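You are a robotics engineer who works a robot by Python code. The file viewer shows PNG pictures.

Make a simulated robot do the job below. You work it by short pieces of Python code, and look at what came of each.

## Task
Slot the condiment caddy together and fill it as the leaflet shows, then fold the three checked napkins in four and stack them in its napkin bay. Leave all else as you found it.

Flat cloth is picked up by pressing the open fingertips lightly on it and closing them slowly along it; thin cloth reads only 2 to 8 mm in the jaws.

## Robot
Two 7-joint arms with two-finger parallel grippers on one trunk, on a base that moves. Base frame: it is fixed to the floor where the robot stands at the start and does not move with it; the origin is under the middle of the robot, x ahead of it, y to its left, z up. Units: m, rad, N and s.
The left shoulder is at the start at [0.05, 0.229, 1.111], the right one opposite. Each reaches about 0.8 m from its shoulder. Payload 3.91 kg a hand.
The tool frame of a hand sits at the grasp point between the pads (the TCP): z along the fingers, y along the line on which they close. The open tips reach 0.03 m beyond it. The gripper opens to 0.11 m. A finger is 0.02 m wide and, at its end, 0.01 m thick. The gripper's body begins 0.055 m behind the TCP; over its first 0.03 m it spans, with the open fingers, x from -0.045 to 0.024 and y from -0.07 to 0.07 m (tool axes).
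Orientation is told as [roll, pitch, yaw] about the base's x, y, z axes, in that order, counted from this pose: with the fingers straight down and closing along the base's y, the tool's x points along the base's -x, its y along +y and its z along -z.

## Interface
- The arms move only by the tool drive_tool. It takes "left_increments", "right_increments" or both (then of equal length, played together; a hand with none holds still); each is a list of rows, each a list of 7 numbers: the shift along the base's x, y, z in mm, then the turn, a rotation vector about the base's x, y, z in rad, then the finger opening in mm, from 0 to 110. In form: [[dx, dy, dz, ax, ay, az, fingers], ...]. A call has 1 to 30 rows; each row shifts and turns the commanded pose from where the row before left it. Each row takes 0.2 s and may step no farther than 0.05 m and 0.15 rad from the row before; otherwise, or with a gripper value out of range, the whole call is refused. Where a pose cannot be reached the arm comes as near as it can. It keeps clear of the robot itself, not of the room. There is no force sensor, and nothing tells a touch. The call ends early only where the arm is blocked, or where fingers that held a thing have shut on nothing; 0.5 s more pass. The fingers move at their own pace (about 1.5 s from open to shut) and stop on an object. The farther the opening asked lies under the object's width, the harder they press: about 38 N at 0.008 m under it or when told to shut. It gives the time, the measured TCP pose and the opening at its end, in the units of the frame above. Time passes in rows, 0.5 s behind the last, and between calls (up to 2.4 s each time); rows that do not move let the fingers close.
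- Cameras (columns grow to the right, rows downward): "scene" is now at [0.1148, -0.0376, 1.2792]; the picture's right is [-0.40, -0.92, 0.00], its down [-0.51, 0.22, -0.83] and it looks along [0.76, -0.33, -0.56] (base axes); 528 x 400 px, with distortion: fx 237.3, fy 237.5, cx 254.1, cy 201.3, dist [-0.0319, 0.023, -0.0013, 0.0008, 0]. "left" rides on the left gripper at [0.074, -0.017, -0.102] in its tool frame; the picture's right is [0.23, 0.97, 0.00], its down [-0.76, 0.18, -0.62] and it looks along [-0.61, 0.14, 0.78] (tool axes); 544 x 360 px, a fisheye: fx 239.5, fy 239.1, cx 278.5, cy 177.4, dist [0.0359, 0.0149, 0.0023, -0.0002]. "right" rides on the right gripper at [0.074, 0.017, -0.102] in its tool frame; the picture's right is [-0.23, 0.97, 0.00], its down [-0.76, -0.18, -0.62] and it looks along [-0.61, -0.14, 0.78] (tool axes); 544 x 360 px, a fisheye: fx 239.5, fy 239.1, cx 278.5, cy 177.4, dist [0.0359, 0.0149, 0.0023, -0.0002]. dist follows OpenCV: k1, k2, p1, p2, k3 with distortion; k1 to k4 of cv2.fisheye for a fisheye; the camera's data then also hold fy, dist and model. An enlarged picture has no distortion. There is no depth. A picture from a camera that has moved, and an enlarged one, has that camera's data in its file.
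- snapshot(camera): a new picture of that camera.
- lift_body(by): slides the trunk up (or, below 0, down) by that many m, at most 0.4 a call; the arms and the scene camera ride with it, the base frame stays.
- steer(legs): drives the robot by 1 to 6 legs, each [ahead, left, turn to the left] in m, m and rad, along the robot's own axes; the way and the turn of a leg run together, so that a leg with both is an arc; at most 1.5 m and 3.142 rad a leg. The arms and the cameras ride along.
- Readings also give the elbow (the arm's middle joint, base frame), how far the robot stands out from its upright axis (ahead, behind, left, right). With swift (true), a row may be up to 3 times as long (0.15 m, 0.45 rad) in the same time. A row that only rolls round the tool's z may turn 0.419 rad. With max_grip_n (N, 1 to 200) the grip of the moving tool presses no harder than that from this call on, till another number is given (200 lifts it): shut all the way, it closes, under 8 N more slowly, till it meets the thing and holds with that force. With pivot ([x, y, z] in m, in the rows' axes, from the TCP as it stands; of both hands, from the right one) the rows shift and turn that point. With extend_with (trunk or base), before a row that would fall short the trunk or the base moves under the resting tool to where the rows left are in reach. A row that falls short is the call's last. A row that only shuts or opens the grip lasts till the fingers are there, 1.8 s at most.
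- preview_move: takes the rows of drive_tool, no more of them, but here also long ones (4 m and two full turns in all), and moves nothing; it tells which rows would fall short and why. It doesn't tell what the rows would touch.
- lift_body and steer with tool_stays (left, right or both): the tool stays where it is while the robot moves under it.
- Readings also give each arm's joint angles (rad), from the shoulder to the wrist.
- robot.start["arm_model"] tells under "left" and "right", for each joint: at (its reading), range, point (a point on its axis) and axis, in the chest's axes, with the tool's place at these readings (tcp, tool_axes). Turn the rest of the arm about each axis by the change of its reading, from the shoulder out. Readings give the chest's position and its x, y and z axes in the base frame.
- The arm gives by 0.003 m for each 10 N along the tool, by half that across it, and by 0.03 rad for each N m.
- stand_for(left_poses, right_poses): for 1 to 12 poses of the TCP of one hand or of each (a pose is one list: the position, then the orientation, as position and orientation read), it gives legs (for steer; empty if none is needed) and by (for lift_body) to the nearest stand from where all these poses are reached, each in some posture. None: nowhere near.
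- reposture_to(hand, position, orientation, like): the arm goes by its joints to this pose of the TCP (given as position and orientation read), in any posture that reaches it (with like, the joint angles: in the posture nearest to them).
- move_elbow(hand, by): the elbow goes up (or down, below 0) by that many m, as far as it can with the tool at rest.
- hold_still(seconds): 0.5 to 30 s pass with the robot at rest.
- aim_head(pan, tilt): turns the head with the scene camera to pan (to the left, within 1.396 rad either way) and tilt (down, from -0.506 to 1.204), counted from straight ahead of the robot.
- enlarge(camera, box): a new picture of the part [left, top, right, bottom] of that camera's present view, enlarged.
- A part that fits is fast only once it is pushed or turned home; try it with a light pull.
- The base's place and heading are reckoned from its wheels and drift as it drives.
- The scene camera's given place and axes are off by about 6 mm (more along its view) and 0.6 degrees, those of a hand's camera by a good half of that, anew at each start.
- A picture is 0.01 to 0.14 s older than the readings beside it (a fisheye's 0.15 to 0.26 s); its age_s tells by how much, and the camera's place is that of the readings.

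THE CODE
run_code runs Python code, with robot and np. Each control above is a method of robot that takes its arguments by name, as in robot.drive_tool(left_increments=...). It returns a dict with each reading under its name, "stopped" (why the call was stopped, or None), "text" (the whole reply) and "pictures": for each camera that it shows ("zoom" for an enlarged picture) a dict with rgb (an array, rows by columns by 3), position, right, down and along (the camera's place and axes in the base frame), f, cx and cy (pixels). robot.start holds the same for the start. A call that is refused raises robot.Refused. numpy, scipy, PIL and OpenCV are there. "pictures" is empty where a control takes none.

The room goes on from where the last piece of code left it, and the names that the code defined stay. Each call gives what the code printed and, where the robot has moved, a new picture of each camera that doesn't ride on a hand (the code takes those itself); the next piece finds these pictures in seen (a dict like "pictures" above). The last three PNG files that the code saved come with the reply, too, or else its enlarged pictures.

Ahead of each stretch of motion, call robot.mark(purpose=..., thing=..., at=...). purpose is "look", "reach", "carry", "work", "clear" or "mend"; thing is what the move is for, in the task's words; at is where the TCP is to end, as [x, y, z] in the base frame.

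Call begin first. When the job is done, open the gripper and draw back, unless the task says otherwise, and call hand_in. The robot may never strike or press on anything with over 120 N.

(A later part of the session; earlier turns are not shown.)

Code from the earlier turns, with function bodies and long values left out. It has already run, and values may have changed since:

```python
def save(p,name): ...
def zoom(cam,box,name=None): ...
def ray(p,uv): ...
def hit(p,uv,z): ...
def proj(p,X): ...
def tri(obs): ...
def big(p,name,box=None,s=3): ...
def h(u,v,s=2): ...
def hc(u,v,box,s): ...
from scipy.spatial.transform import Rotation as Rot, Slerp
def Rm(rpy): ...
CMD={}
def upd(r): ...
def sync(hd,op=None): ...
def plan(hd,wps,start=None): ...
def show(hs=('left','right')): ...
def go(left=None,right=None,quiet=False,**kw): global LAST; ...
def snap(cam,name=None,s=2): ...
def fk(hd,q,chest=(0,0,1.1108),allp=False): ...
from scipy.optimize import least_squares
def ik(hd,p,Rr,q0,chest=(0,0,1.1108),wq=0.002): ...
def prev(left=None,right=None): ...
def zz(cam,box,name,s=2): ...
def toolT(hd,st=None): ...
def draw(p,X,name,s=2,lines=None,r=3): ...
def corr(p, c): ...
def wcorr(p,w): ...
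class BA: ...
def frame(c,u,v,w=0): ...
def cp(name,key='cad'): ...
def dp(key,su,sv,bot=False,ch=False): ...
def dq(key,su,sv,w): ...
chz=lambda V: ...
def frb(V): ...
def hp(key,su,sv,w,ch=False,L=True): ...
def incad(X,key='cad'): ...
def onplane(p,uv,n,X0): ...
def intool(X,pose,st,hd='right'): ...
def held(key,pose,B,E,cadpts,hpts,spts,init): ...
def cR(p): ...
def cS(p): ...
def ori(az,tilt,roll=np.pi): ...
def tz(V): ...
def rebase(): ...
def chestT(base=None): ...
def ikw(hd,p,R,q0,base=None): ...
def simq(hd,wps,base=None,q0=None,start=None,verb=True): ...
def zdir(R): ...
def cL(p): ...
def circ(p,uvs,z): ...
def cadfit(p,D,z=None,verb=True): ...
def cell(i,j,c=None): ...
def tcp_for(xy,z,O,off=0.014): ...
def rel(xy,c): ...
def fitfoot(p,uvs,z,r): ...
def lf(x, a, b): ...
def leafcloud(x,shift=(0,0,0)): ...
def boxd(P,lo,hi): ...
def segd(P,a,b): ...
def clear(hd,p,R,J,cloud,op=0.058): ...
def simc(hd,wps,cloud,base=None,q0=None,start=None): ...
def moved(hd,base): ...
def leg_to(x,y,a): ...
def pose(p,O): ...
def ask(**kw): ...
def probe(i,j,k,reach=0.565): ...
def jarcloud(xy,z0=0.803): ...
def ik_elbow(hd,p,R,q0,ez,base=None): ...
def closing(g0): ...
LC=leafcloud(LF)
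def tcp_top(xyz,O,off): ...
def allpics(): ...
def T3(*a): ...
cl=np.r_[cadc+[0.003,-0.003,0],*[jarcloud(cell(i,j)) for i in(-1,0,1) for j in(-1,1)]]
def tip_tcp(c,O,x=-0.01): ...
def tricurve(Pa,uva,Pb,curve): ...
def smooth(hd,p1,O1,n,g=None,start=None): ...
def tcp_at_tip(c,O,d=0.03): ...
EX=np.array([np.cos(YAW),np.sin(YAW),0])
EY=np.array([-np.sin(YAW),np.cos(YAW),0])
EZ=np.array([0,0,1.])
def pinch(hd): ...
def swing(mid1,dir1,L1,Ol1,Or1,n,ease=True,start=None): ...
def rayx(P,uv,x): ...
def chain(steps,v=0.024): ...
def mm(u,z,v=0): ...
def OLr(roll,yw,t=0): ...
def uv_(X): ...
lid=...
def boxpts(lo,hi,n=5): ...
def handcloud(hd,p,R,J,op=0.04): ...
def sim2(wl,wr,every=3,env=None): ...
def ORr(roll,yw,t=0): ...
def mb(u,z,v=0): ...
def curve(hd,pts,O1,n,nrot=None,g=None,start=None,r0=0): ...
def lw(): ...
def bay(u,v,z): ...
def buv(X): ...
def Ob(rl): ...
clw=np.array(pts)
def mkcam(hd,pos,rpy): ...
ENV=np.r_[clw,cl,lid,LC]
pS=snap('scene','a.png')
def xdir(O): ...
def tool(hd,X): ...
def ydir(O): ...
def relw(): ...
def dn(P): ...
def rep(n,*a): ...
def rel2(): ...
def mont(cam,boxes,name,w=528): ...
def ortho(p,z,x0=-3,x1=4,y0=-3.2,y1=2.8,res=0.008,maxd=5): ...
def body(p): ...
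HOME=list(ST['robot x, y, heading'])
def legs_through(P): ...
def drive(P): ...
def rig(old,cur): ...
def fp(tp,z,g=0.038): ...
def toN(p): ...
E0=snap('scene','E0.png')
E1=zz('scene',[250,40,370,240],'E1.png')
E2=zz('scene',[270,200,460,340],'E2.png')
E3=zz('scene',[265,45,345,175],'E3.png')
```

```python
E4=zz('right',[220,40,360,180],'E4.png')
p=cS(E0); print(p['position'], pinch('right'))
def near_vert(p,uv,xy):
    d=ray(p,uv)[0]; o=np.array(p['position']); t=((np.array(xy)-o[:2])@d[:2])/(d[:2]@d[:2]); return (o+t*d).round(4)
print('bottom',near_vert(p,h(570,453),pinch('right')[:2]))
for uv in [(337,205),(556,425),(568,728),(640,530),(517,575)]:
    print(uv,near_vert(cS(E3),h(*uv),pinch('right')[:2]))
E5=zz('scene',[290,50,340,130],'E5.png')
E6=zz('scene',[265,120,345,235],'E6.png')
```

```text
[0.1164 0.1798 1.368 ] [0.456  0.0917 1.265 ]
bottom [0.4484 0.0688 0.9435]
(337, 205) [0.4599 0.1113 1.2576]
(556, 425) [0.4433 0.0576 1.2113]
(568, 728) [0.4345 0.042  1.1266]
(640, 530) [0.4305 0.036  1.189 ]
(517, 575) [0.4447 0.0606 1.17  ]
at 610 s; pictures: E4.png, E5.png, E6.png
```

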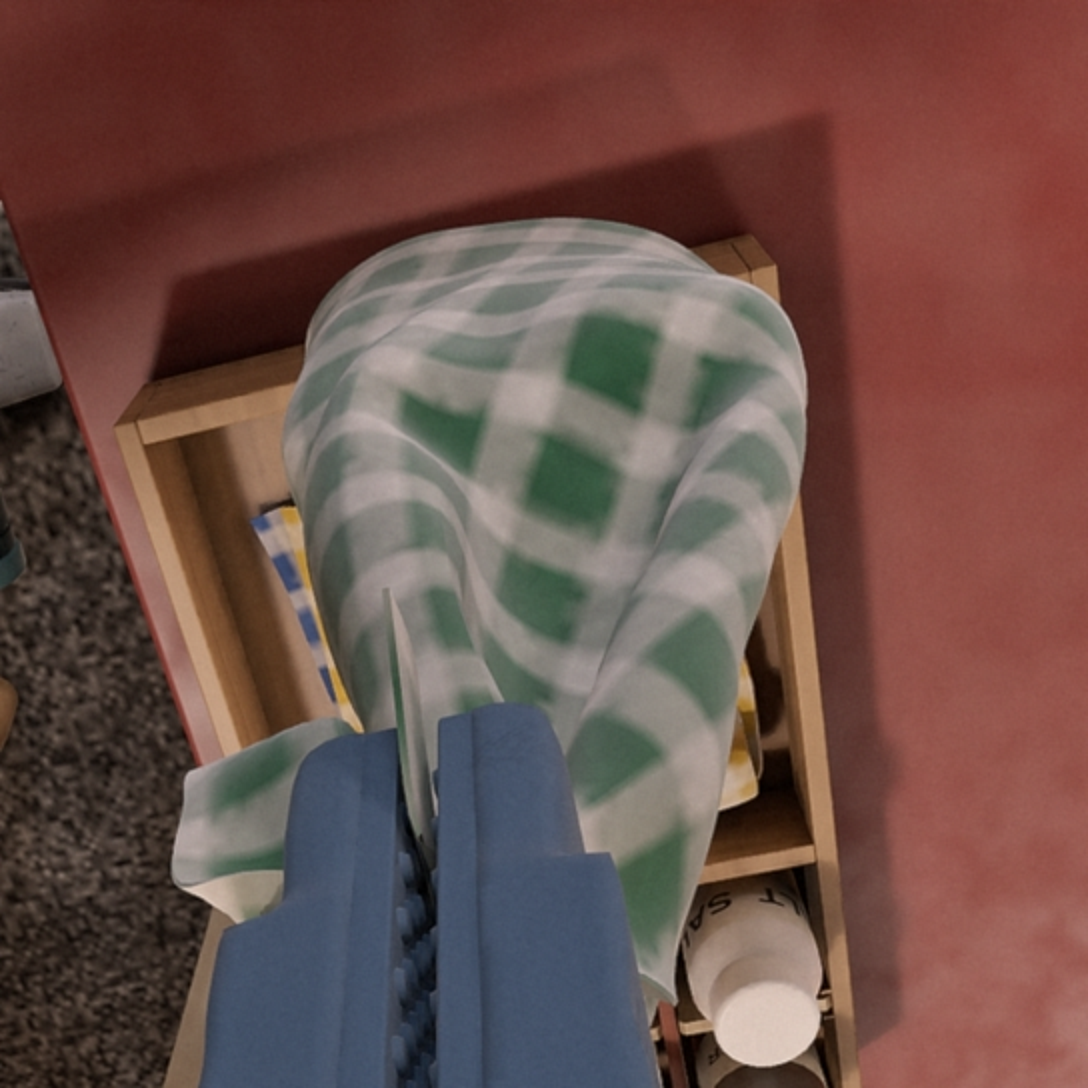

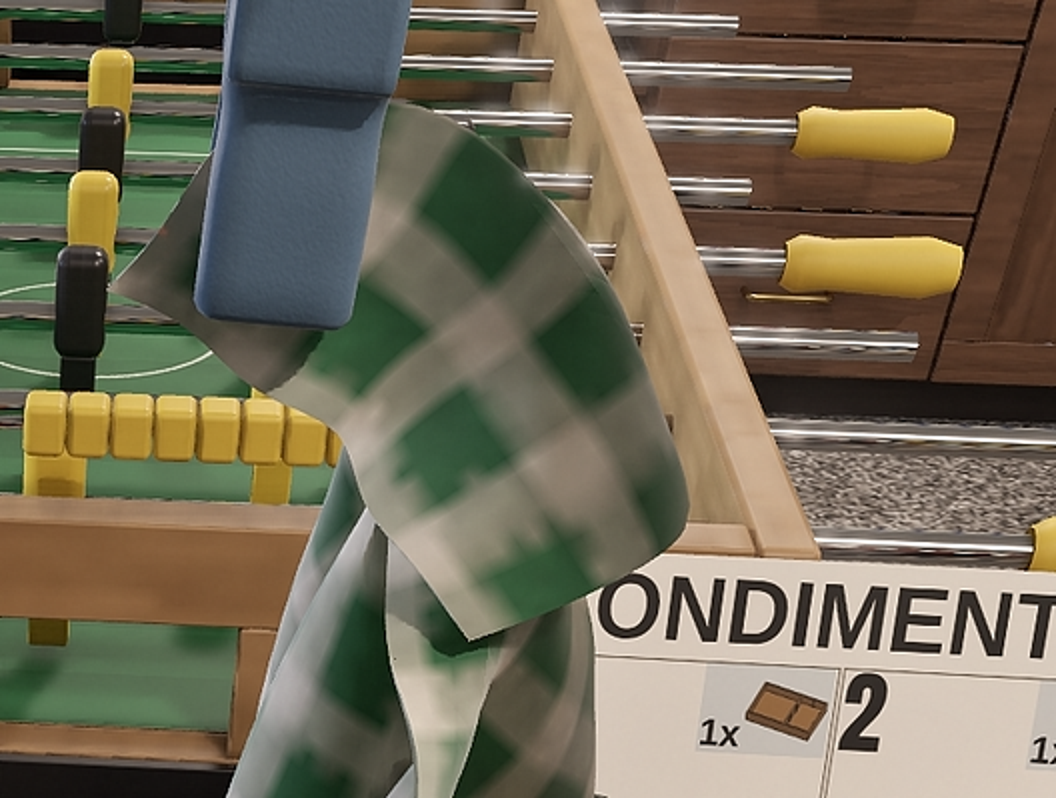

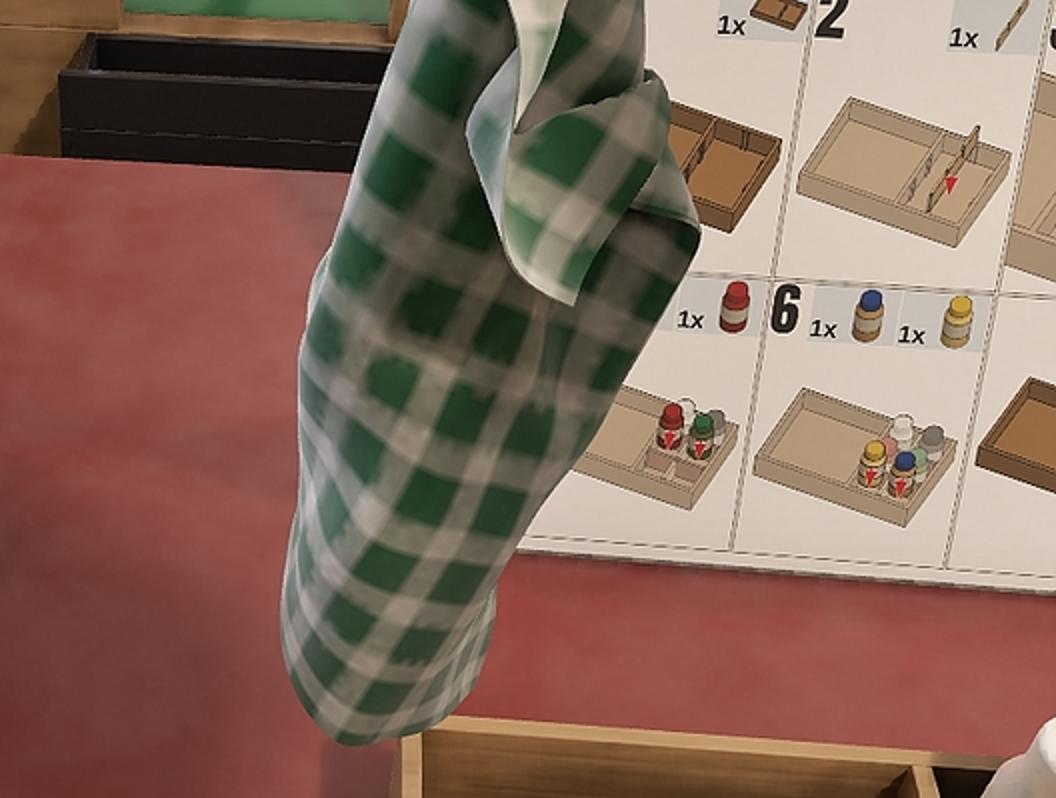

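```python
from scipy.ndimage import map_coordinates, gaussian_filter
def samp(p,X):
    uv=proj(p,X); im=gaussian_filter(p['rgb'].astype(float),(0.7,0.7,0))
    return np.stack([map_coordinates(im[...,c],[uv[:,1],uv[:,0]],order=1,mode='nearest') for c in range(3)],1)
pOld=cS(pS)
def ringpts():
    P=[]
    # caddy rim (z .852) sampled band, in the old frame
    for u in np.arange(-0.125,0.126,0.003):
        for v in np.arange(0.085,0.125,0.003): P.append(bay(u,v,0.852))
    for v in np.arange(-0.23,0.125,0.003):
        for u in np.r_[np.arange(-0.118,-0.094,0.003)]: P.append(bay(u,v,0.852))
    for v in np.arange(-0.09,0.125,0.003):
        for u in np.r_[np.arange(0.094,0.122,0.003)]: P.append(bay(u,v,0.852))
    for uv in [(747,488),(805,494),(762,540),(826,544),(787,602),(851,608)]:
        c=hit(pOld,h(*uv),0.904)
        for a in np.arange(-0.026,0.027,0.003):
            for b in np.arange(-0.026,0.027,0.003):
                if a*a+b*b<0.026**2: P.append(c+[a,b,0])
    # table's left edge + near edge
    A=hit(pOld,h(202,648),0.80); B=hit(pOld,h(381,293),0.80); C=hit(pOld,h(1000,735),0.8)
    for s in np.linspace(0.0,0.55,120):
        for w in np.arange(-0.012,0.013,0.003): P.append(A+(B-A)*s+EY*w)
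    for s in np.r_[np.linspace(0,0.2,50),np.linspace(0.75,1,50)]:
        for w in np.arange(-0.004,0.013,0.003): P.append(A+(C-A)*s+EX*w)
    return np.array(P)
RP=ringpts(); RC=samp(pOld,RP)
def reg(pn,x0):
    def f(x):
        R=Rot.from_euler('z',x[0]); X=R.apply(RP)+[x[1],x[2],x[3]]; c=samp(pn,X)
        return np.r_[((c*x[4]-RC)/20).ravel(),x[3]/0.0002]
    s=least_squares(f,[*x0,0,1],x_scale=[.01,.005,.005,.005,.1],loss='soft_l1',diff_step=None,jac='3-point')
    return s.x,np.sqrt((s.fun**2).mean())
old=np.array([hit(pOld,h(*uv),0.904) for uv in [(747,488),(805,494),(762,540),(826,544),(787,602),(851,608)]]+[hit(pOld,h(202,648),0.8),hit(pOld,h(381,293),0.8)])[:,:2]
cur=np.array([hit(cS(E0),h(*uv),0.904) for uv in [(771,460),(826,465),(788,506),(846,511),(812,562),(874,566)]]+[hit(cS(E0),h(254,608),0.8),hit(cS(E0),h(403,282),0.8)])[:,:2]
a,Rr,tt=rig(old,cur); print(a,tt,(old@Rr.T+tt-cur).round(4).tolist())
x,e=reg(cS(E0),[a,*tt]); print(x,e)
```

```text
-0.14202401460168582 [-0.0756  0.2128] [[0.0012, 0.0007], [0.0003, 0.0006], [0.0003, 0.0021], [0.0014, -0.0021], [0.0008, -0.0004], [-0.0004, 0.002], [-0.0011, -0.0001], [-0.0025, -0.0027]]
[-0.1423 -0.0767  0.2142  0.0013  0.9784] 0.8352723580309174
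at 610 s; pictures: none, as the robot has not moved
```

```python
X1=x.copy()
def tN(P,x): return Rot.from_euler('z',x[0]).apply(np.array(P,float))+[x[1],x[2],0]
print(tN(pS['position'],x),E0['position'],tN(pS['along'],[x[0],0,0]),E0['along'])
H=tN([HOME[0],HOME[1],0],x); print(H,HOME[2]+x[0])
robot.mark(purpose='carry',thing='green checked napkin',at=[0.489,0.039,1.291])
drive([(H[0]-0.004,H[1],HOME[2]+x[0])])
F0=snap('scene','F0.png')
x,e=reg(cS(F0),X1[:3]); print(x,e); show()
```

```text
[0.15   0.1394 1.3806] [0.1133 0.1852 1.3789] [ 0.7052 -0.0858 -0.7039] [ 0.7063 -0.0839 -0.7029]
[0.0365 0.1531 0.    ] -0.22333501329342598
[[0.04, -0.04, -0.0]]
stopped: None [0.0303, 0.1535, -0.223] 611.8
[-0.1435 -0.0762  0.2145  0.0008  1.0186] 0.7680130950489285
left [0.4391 0.3362 1.139 ] [0.001 0.145 1.349] open 0.0296 q [2.332, 1.201, -2.087, 2.122, -1.152, 1.503, -0.714] elb [0.2869, 0.618, 1.3081]
right [0.4856 0.0381 1.2906] [-0.002  0.052 -1.791] open 0.0022 q [2.176, 0.161, -1.681, 1.152, -0.986, 1.758, -0.543] elb [0.2701, -0.1679, 1.4019]
t 611.8 base [0.0303, 0.1535, -0.223] chest [0.0292, 0.1513, 1.2271]
at 612 s; pictures: scene, F0.png
```

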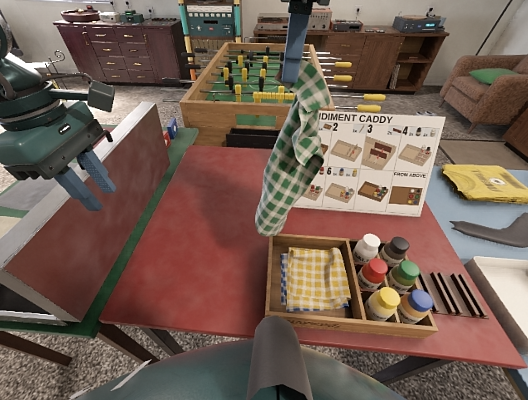

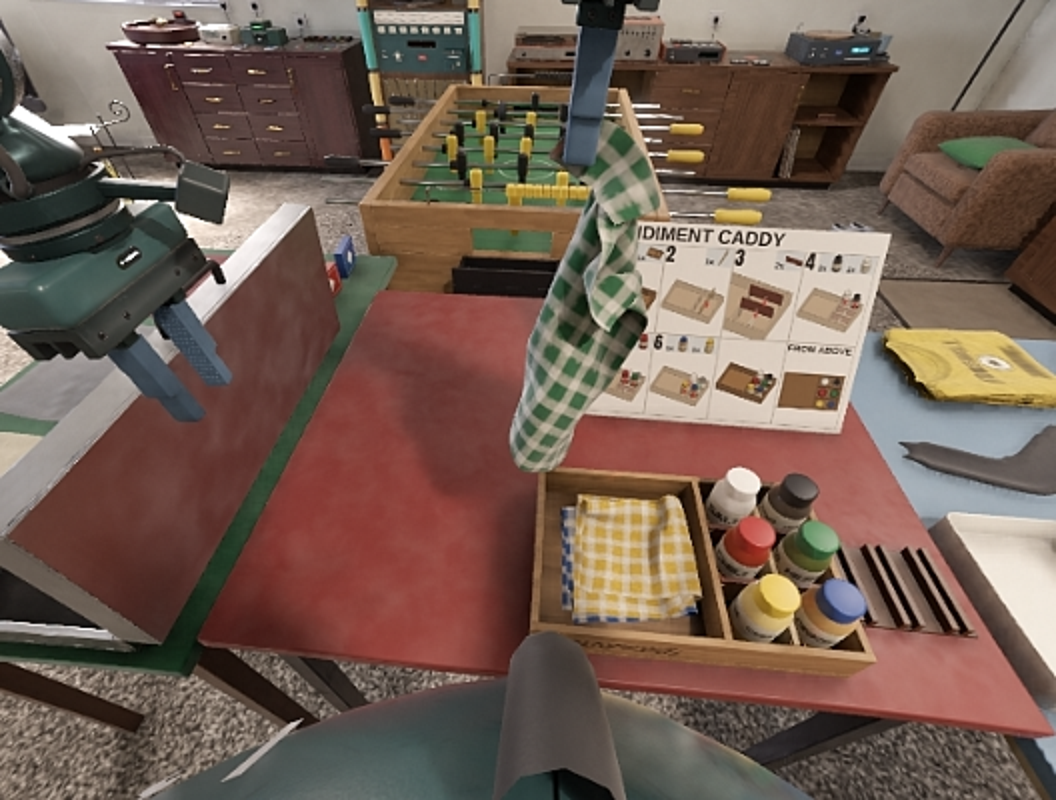

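```python
XF=x.copy(); RZ=Rot.from_euler('z',XF[0])
if 'OLD' not in globals(): OLD={k:globals()[k] for k in ['M0','Bc','EX','EY','YAW','OlH','OrH','lid','cl','clw','LC','ENV']}
def N(*p):
    p=np.array(p[0] if len(p)==1 else p,float); return RZ.apply(p)+[XF[1],XF[2],0]
def O_(p): return RZ.inv().apply(np.array(p,float)-[XF[1],XF[2],0]).round(4)
M0=N(OLD['M0']);Bc=N(OLD['Bc']);EX=RZ.apply(OLD['EX']);EY=RZ.apply(OLD['EY']);YAW=OLD['YAW']+XF[0]
OlH=RZ*OLD['OlH'];OrH=RZ*OLD['OrH']
lid=N(OLD['lid']);cl=N(OLD['cl']);clw=N(OLD['clw']);LC=N(OLD['LC']);ENV=N(OLD['ENV'])
print(M0,Bc,YAW)
draw(cS(F0),np.r_[lid[::8],LC[::12]],'F0d.png',lines=[[bay(.0995,.0965,.852),bay(.0995,-.0965,.852),bay(-.0995,-.0965,.852),bay(-.0995,.0965,.852),bay(.0995,.0965,.852)]],r=1)
print(O_(CMD['left'][0]),O_(CMD['right'][0]))
print(zdir(OlH),xdir(OlH),zdir(OrH),xdir(OrH))
F1=zz('scene',[245,40,365,245],'F1.png')
```

```text
[0.4313 0.2301 0.    ] [ 0.4018 -0.0435  0.    ] -0.2114655786126369
[0.4926 0.1941 1.139 ] [ 0.5812 -0.0943  1.2906]
[ 0.  0. -1.] [-0.2099 -0.9777  0.    ] [ 0.0251  0.117  -0.9928] [0.2084 0.9707 0.1197]
at 614 s; pictures: F0d.png, F1.png
```

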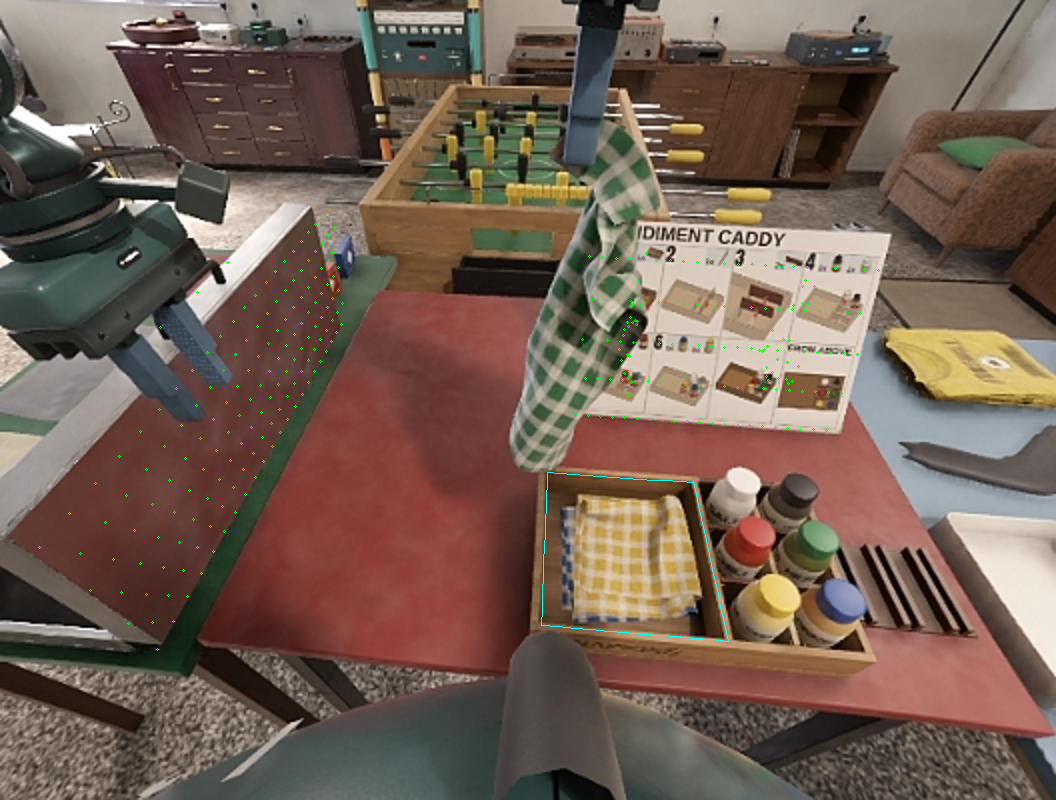

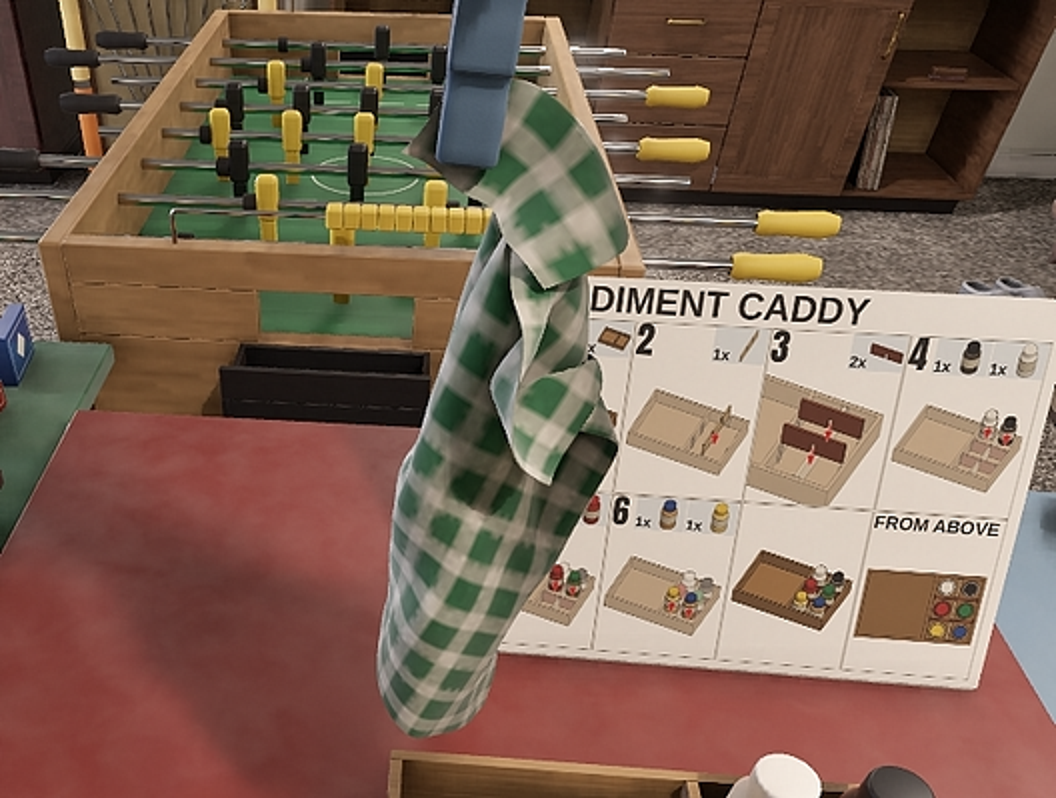

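```python
TH=XF[0]
OLa=ori(-1.62+TH,0.98); ORt=ori(np.pi/2+YAW,0.05)
wl=smooth('left',N(0.59,0.175,1.125),OLa,10,g=30); wr=smooth('right',N(0.61,-0.03,1.29),ORt,10)
sim2(wl,wr,2)
pLn=snap('left'); pL=pLn; pR=snap('right')
c=mkcam('left',N(0.59,0.175,1.125),OLa); print(proj(c,[N(0.61,-0.03,z) for z in (1.27,1.2,1.1,1.0,0.93)]))
```

```text
2 L [0.448 0.333 1.138] [ 2.3  1.2 -2.1  2.1 -1.1  1.5 -0.8] R [0.489 0.044 1.291] [ 2.2  0.1 -1.7  1.1 -1.   1.8 -0.5] err 0.0 hh 0.138 cam Lenv 0.119 fing Renv 0.357 upper
4 L [0.471 0.325 1.134] [ 2.2  1.3 -2.1  2.  -1.   1.3 -0.9] R [0.499 0.059 1.29 ] [ 2.2  0.1 -1.7  1.  -1.   1.8 -0.6] err 0.0 hh 0.137 cam Lenv 0.115 body Renv 0.357 upper
6 L [0.5   0.315 1.13 ] [ 2.1  1.3 -2.   1.8 -0.8  1.2 -1.1] R [0.51  0.077 1.29 ] [ 2.2 -0.  -1.7  0.9 -1.   1.8 -0.6] err 0.0 hh 0.143 cam Lenv 0.086 box Renv 0.356 upper
8 L [0.524 0.307 1.126] [ 2.   1.2 -2.   1.7 -0.6  1.2 -1.3] R [0.52  0.092 1.29 ] [ 2.1 -0.1 -1.7  0.8 -1.   1.8 -0.6] err 0.0 hh 0.156 cam Lenv 0.061 box Renv 0.356 upper
10 L [0.533 0.303 1.125] [ 1.9  1.2 -2.   1.6 -0.5  1.2 -1.4] R [0.523 0.098 1.29 ] [ 2.1 -0.1 -1.7  0.8 -1.   1.8 -0.6] err 0.0 hh 0.163 cam Lenv 0.051 box Renv 0.356 upper
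[[ 313.189  -193.9861]
 [ 290.378  -102.9072]
 [ 269.5281   -6.7358]
 [ 257.7892   56.4174]
 [ 252.6885   86.9718]]
at 616 s; pictures: none, as the robot has not moved
```

```python
wl=smooth('left',N(0.585,0.19,1.135),OLa,9,g=30); wr=smooth('right',N(0.60,-0.01,1.31),ORt,9)
robot.mark(purpose='carry',thing='green checked napkin',at=list(map(float,N(0.60,-0.01,1.31))))
go(wl,wr)
sh=[[0,0,dz,0,0,0,0] for dz in (50,-110,110,-110,110,-110,60)]
print(robot.preview_move(right_increments=[[0,0,50,0,0,0,0],[0,0,-110,0,0,0,0]])['text'][:600])
F2=zz('scene',[200,20,340,250],'F2.png'); FL=snap('left','FL.png')
```

```text
left [0.5292 0.3201 1.1352] [0.    0.979 1.375] open 0.0296 q [1.965, 1.25, -2.019, 1.637, -0.487, 1.21, -1.419] elb [0.2979, 0.6211, 1.2621]
right [0.5166 0.1188 1.3102] [-0.003  0.052 -1.784] open 0.0022 q [2.168, -0.204, -1.663, 0.649, -0.998, 1.862, -0.653] elb [0.289, -0.0571, 1.3931]
t 619.0 base [0.0305, 0.1533, -0.223] chest [0.0291, 0.1518, 1.2263]
right hand would fall short: row 1 (row 1: the arm would meet the robot's body; short by 0.011 m and 0.0 rad; another posture of the arm reaches the last pose; with extend_with the robot looks for a place from which the rows are in reach)
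at 619 s; pictures: scene, F2.png, FL.png
```

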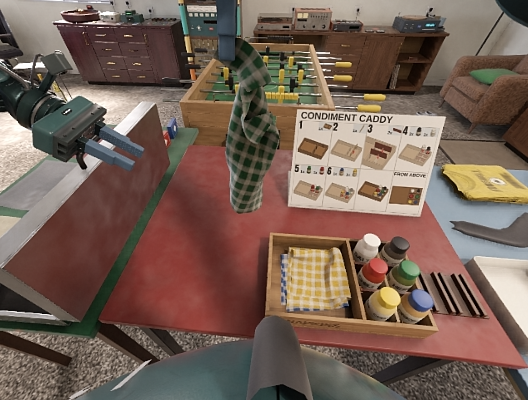

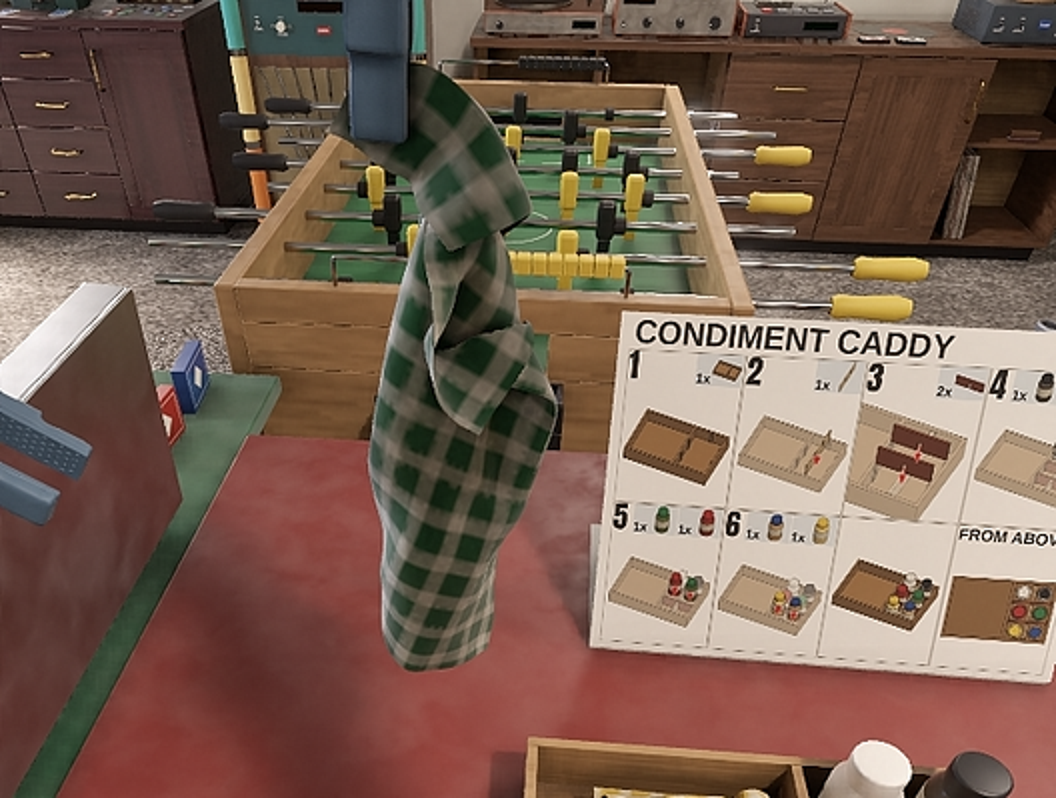

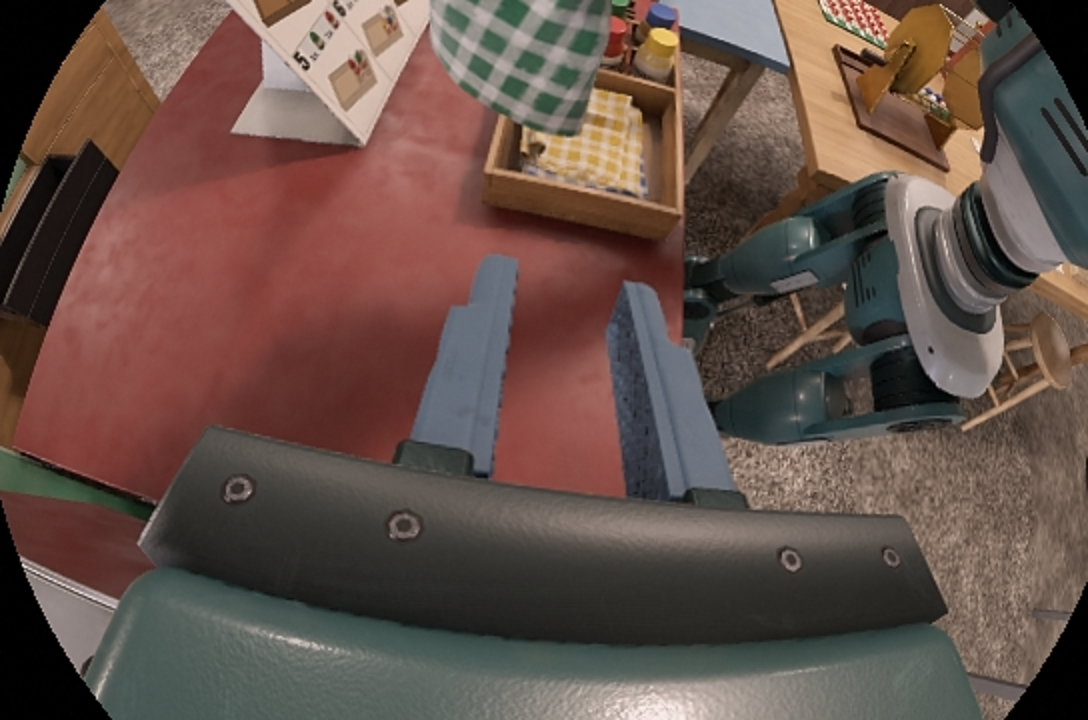

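```python
F3=zz('left',[390,0,470,50],'F3.png')
print(robot.preview_move(right_increments=[[0,0,-120,0,0,0,0],[0,0,120,0,0,0,0]])['text'][:600])
```

```text
every row is in reach
at 619 s; pictures: scene, F3.png
```

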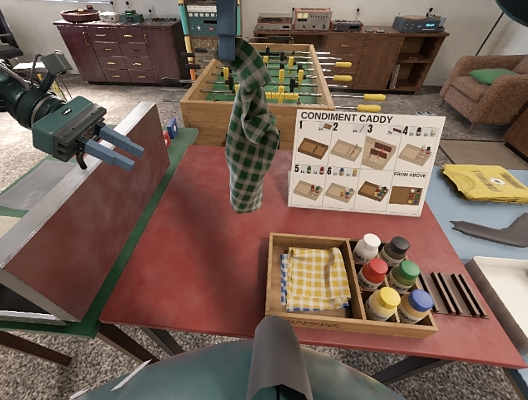

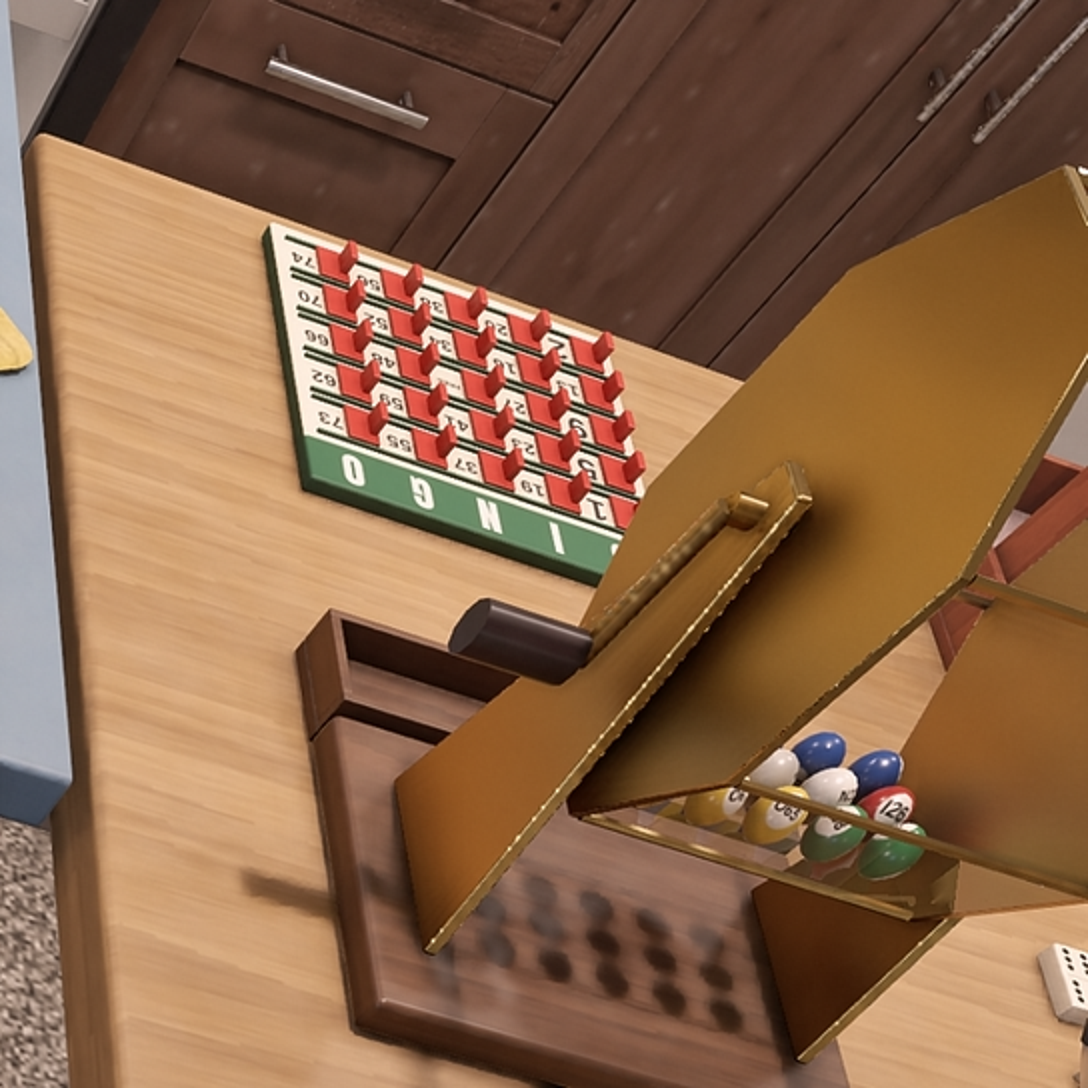

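```python
robot.mark(purpose='work',thing='green checked napkin',at=list(map(float,N(0.60,-0.01,1.29))))
r=robot.drive_tool(right_increments=[[0,0,dz,0,0,0,0] for dz in (-30,-110,125,-130,130,-130,125)],swift=True); upd(r); print(r['stopped'])
CMD['right'][0]=CMD['right'][0]+EZ*(-0.02); show(['right'])
F2=zz('scene',[190,20,330,270],'F2.png'); FL=snap('left','FL.png')
```

```text
None
right [0.5169 0.1186 1.2908] [-0.002  0.052 -1.784] open 0.0022 q [2.14, -0.157, -1.663, 0.761, -1.012, 1.806, -0.604] elb [0.2931, -0.0721, 1.389]
t 621.9 base [0.0304, 0.1533, -0.223] chest [0.0295, 0.1515, 1.2271]
at 622 s; pictures: scene, F2.png, FL.png
```

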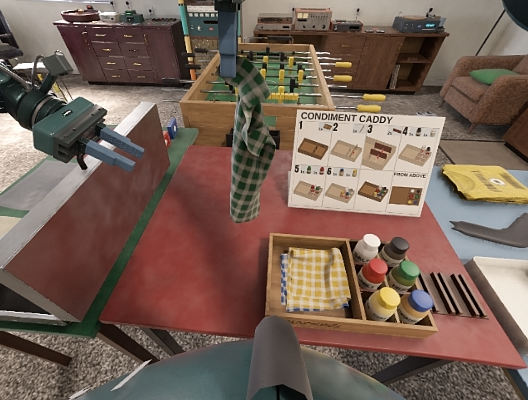

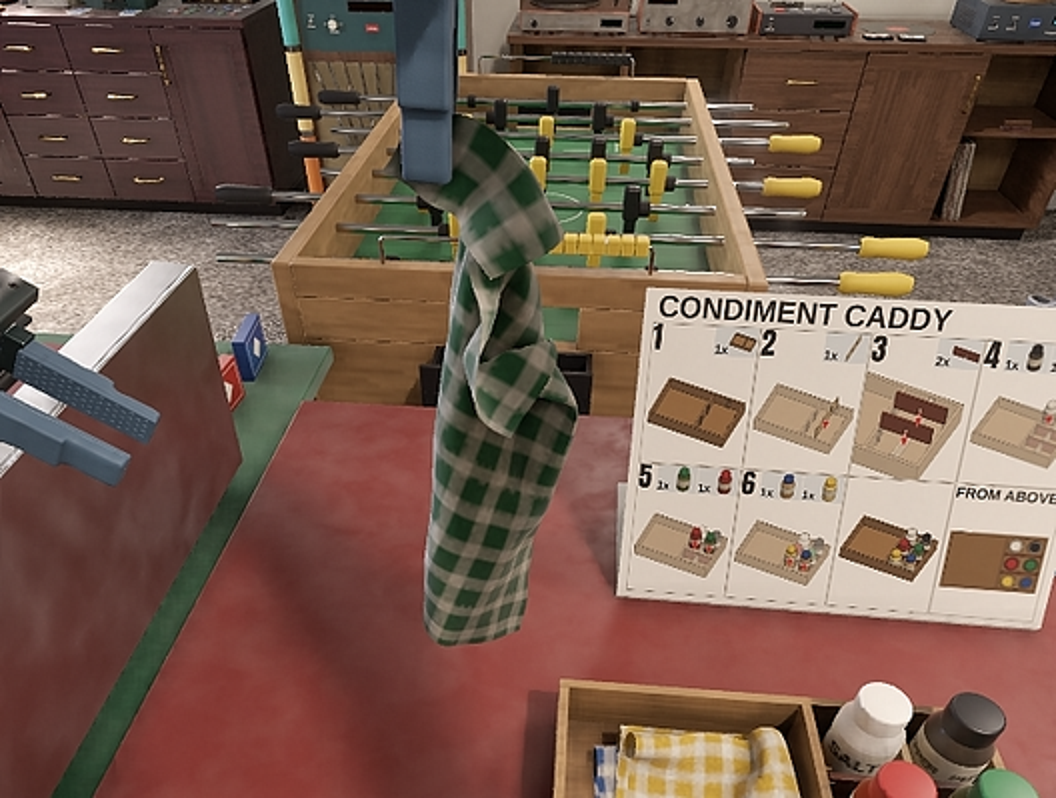

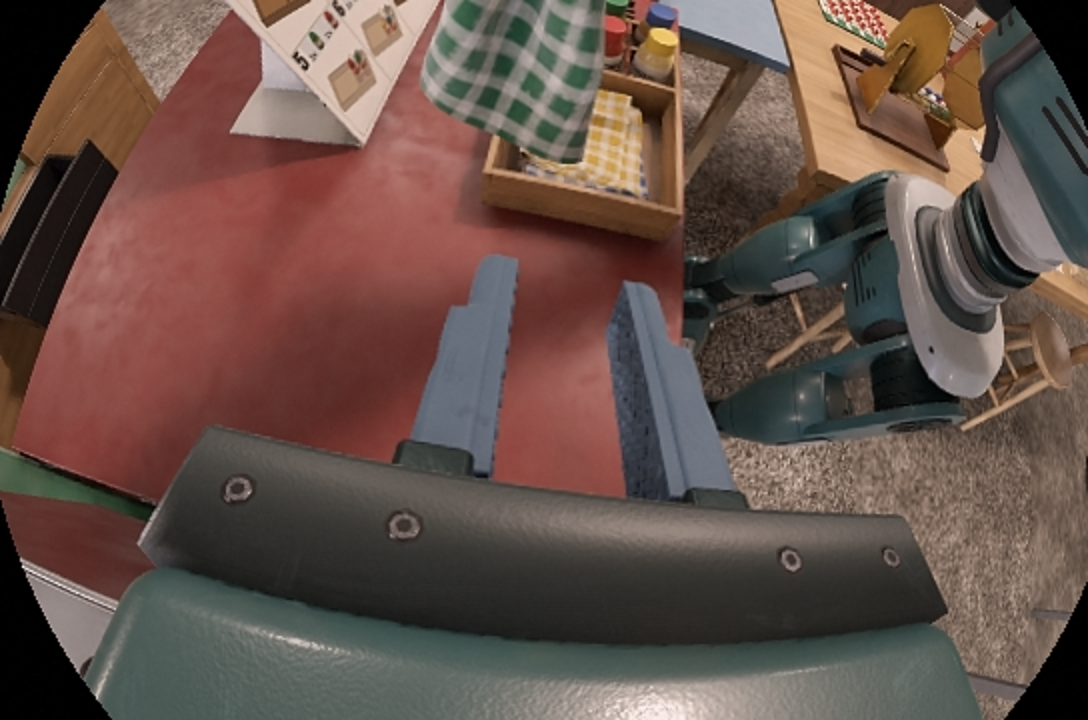

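```python
ORt2=ori(YAW-0.05,0.12); OLb=ori(-1.55+TH,1.32)
wr=smooth('right',N(0.60,-0.03,1.25),ORt2,14); wl=smooth('left',N(0.585,0.16,1.175),OLb,14,g=30)
sim2(wl,wr,2)
pL=snap('left'); c=mkcam('left',N(0.585,0.16,1.175),OLb); print(proj(c,[N(0.60,-0.03,z) for z in (1.23,1.2,1.1,1.0,0.93)]))
print(robot.preview_move(left_increments=plan('left',wl)[0],right_increments=plan('right',wr)[0])['text'][:500])
print([ (j['range']) for j in robot.start['arm_model']['right']['joints']] if 'joints' in robot.start['arm_model']['right'] else robot.start['arm_model']['right'])
```

```text
2 L [0.53  0.317 1.137] [ 2.   1.3 -2.   1.6 -0.5  1.2 -1.4] R [0.516 0.118 1.288] [ 2.1 -0.1 -1.7  0.8 -1.   1.8 -0.5] err 0.0 hh 0.153 cam Lenv 0.052 box Renv 0.355 fing
4 L [0.529 0.313 1.143] [ 1.9  1.3 -2.   1.6 -0.4  1.2 -1.4] R [0.516 0.115 1.282] [ 2.2 -0.1 -1.7  0.9 -1.   1.7 -0.3] err 0.0 hh 0.154 cam Lenv 0.054 box Renv 0.352 fing
6 L [0.528 0.307 1.151] [ 1.9  1.3 -2.   1.7 -0.4  1.2 -1.5] R [0.515 0.111 1.274] [ 2.2 -0.1 -1.7  0.9 -1.   1.7  0.1] err 0.0 hh 0.162 cam Lenv 0.057 box Renv 0.349 fing
8 L [0.527 0.301 1.159] [ 1.9  1.3 -2.   1.7 -0.3  1.1 -1.5] R [0.514 0.107 1.266] [ 2.2 -0.1 -1.8  1.  -1.   1.6  0.4] err 0.0 hh 0.162 fing Lenv 0.061 box Renv 0.349 fing
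10 L [0.526 0.295 1.167] [ 1.9  1.3 -2.   1.7 -0.2  1.1 -1.5] R [0.514 0.103 1.258] [ 2.2 -0.1 -1.9  1.1 -0.9  1.6  0.8] err 0.0 hh 0.155 fing Lenv 0.066 box Renv 0.346 body
12 L [0.526 0.291 1.173] [ 1.9  1.3 -1.9  1.7 -0.2  1.1 -1.5] R [0.513 0.1   1.252] [ 2.2 -0.1 -1.9  1.1 -0.9  1.5  1. ] err 0.0 hh 0.151 fing Lenv 0.070 box Renv 0.346 body
14 L [0.526 0.289 1.175] [ 1.9  1.3 -1.9  1.7 -0.2  1.1 -1.5] R [0.513 0.099 1.25 ] [ 2.3 -0.1 -1.9  1.1 -0.9  1.5  1.1] err 0.0 hh 0.148 fing Lenv 0.073 neck Renv 0.344 body
[[288.9428 -10.9274]
 [282.1813  15.5814]
 [264.5859  89.603 ]
 [253.2549 142.1657]
 [247.8457 168.9825]]
every row is in reach
{'at': [-0.17942, 2.07589, 0.47141, 2.28708, -1.03655, 1.42925, -2.29284], 'range': [[-1.15192, 2.96706], [-0.40143, 2.56563], [-2.56563, 2.56563], [0.03491, 2.51327], [-2.86234, 2.86234], [-2.00713, 2.00713], [-3.00197, 3.00197]], 'point': [[0.05, -0.1646, 0.0], [0.05, -0.229, 0.0], [0.058, -0.3104, 0.0443], [0.0957, -0.4959, 0.1523], [0.1726, -0.4351, 0.1493], [0.3069, -0.2841, 0.1212], [0.3073, -0.2843, 0.0662]], 'axis': [[0.0, -1.0, 0.0], [-0.984, 0.0, 0.1784], [0.0863, -0.8751, 0.4762], [-0.3078, 0.4311, 0.8482], [0.658, 0.7403, -0.1375], [-0.7482, 0.6635, -0.0083], [0.0086, -0.0028, -1.0]], 'slides': [False, False, False, False, False, False, False], 'tcp': [0.3085, -0.2846, -0.0688], 'tool_axes': [[-1.0, 0.0033, -0.0086], [0.0033, 1.0, -0.0028], [0.0086, -0.0028, -1.0]]}
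at 624 s; pictures: scene
```

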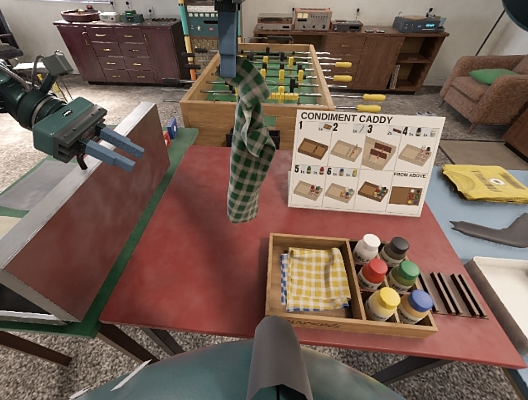

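```python
robot.mark(purpose='reach',thing='green checked napkin',at=list(map(float,N(0.585,0.16,1.175))))
go(wl,wr); r=robot.hold_still(seconds=2.5); upd(r)
G1=zz('scene',[195,60,305,250],'G1.png'); GL=snap('left','GL.png'); GLz=zz('left',[190,0,350,180],'GLz.png')
```

```text
Traceback (most recent call last):
  File "code350", line 2, in <module>
    go(wl,wr); r=robot.hold_still(seconds=2.5); upd(r)
    ~~^^^^^^^
  File "code14", line 41, in go
    r=robot.drive_tool(**{hd+'_increments':v[0][s:s+30] for hd,v in P.items()},**kw); upd(r)
Refused: row 5 steps farther than a row can; nothing moved
at 624 s; pictures: scene
```

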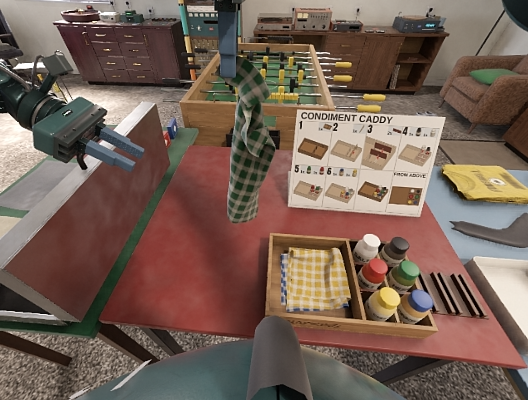

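```python
wr=smooth('right',N(0.60,-0.03,1.25),ORt2,18); wl=smooth('left',N(0.585,0.16,1.175),OLb,18,g=30)
go(wl,wr); r=robot.hold_still(seconds=2.5); upd(r)
G1=zz('scene',[195,60,305,250],'G1.png'); GL=snap('left','GL.png'); GLz=zz('left',[190,0,350,180],'GLz.png')
```

```text
left [0.5245 0.2899 1.1751] [0.012 1.318 1.456] open 0.0296 q [1.845, 1.29, -1.918, 1.695, -0.175, 1.082, -1.538] elb [0.2919, 0.627, 1.2491]
right [0.5133 0.0993 1.2502] [0.    0.122 2.878] open 0.002 q [2.253, -0.056, -1.923, 1.087, -0.906, 1.539, 1.07] elb [0.2729, -0.1009, 1.417]
t 627.7 base [0.0304, 0.1533, -0.223] chest [0.0291, 0.1515, 1.2273]
at 630 s; pictures: scene, G1.png, GL.png, GLz.png
```

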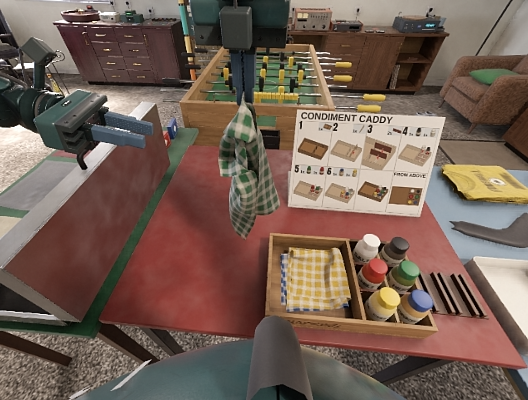

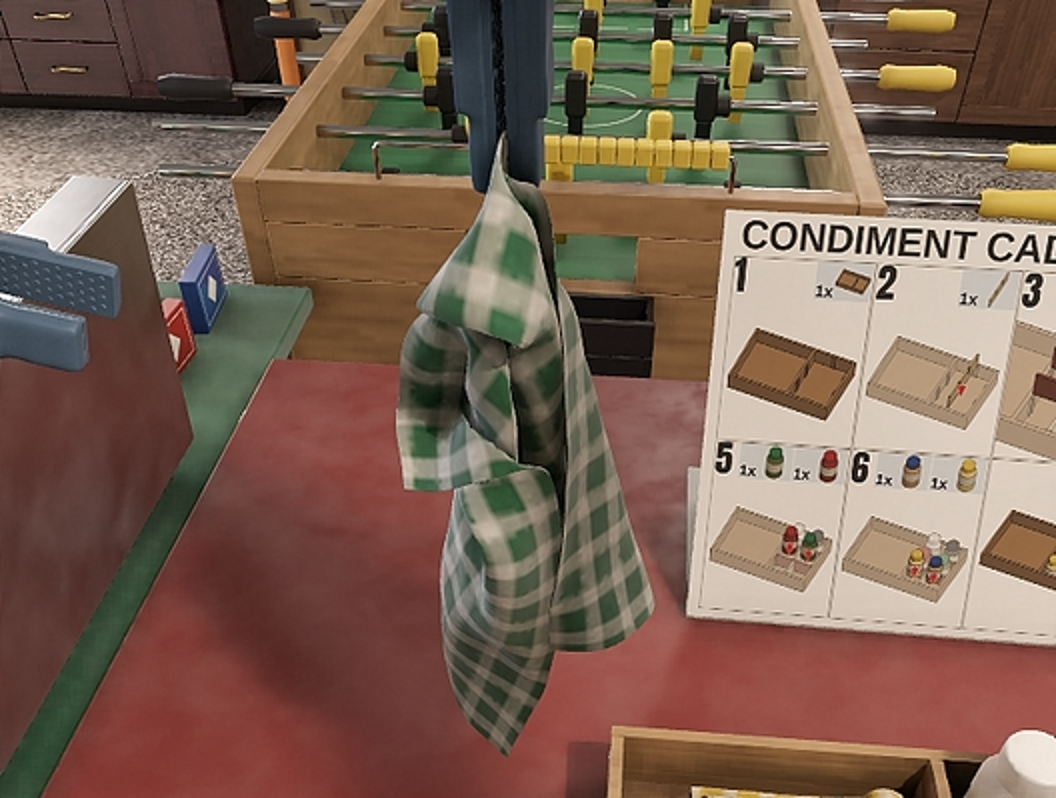

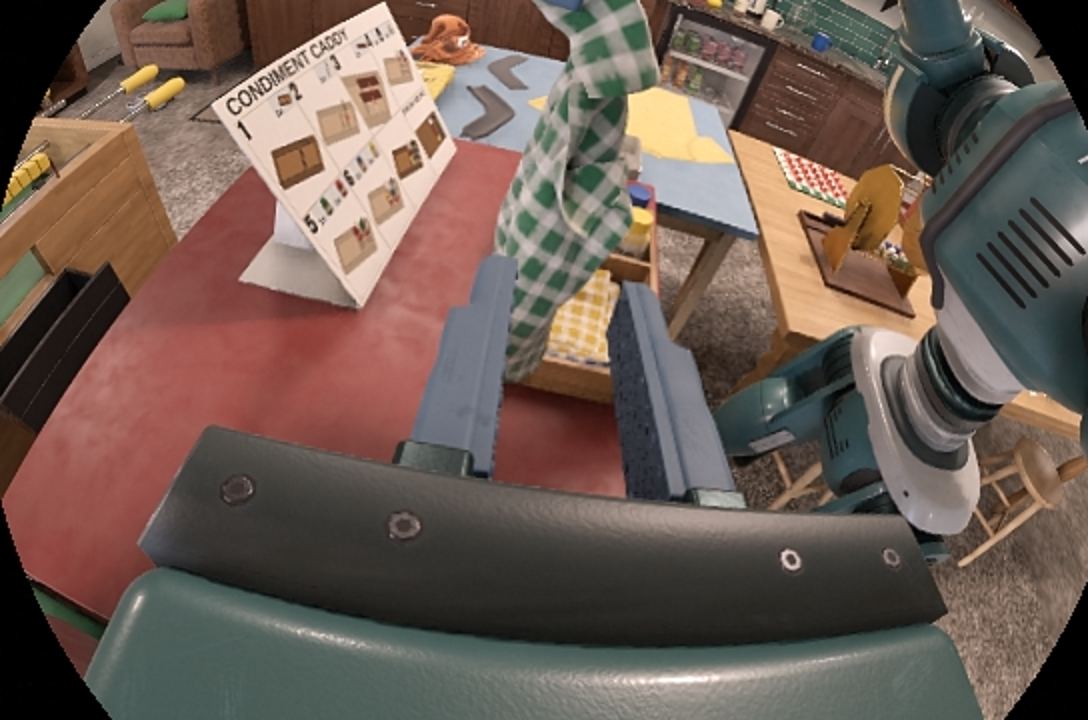

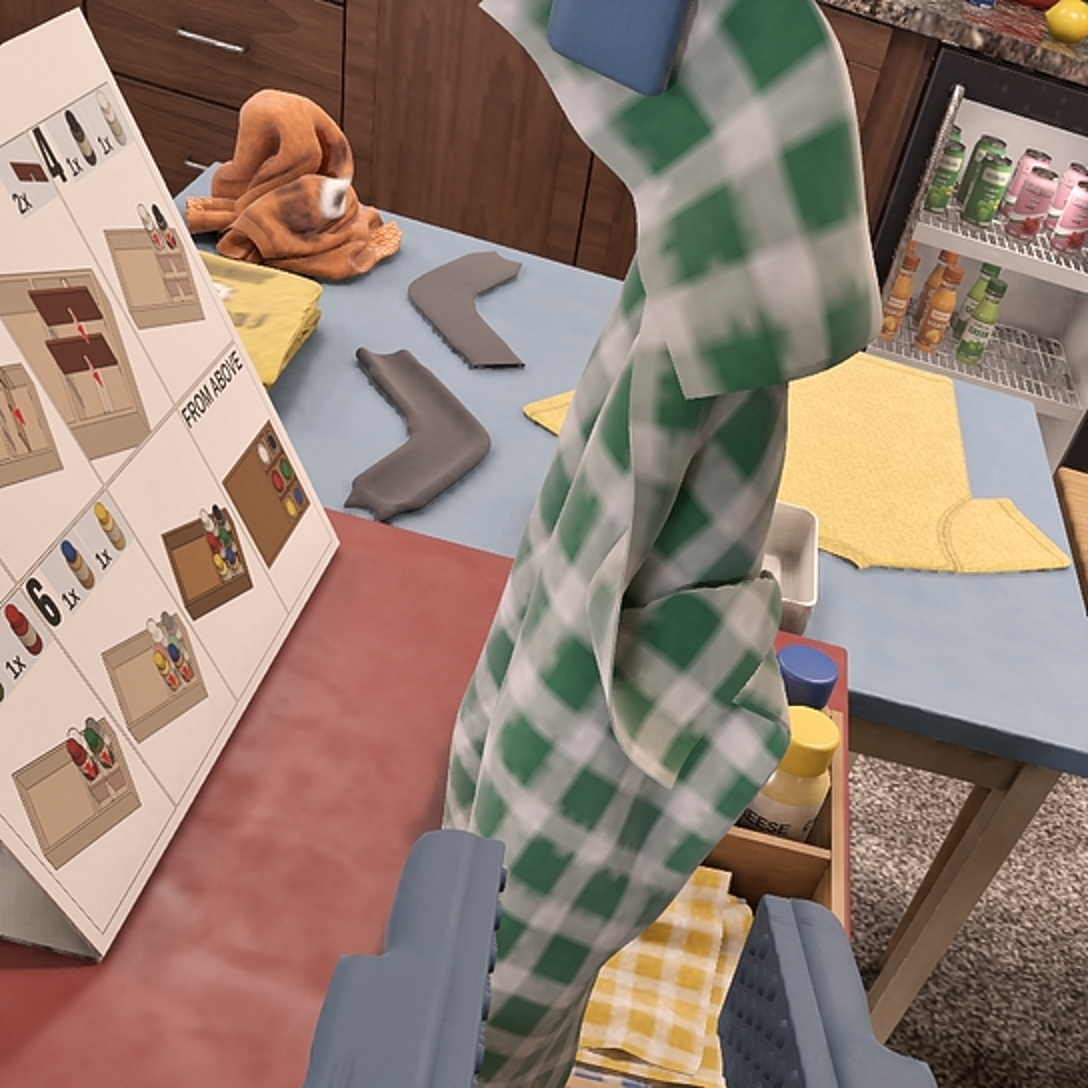

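```python
G2=zz('scene',[215,120,275,200],'G2.png'); GLc=zz('left',[265,50,335,130],'GLc.png'); GR=zz('right',[200,40,360,200],'GR.png')
```

```text
at 630 s; pictures: G2.png, GLc.png, GR.png
```

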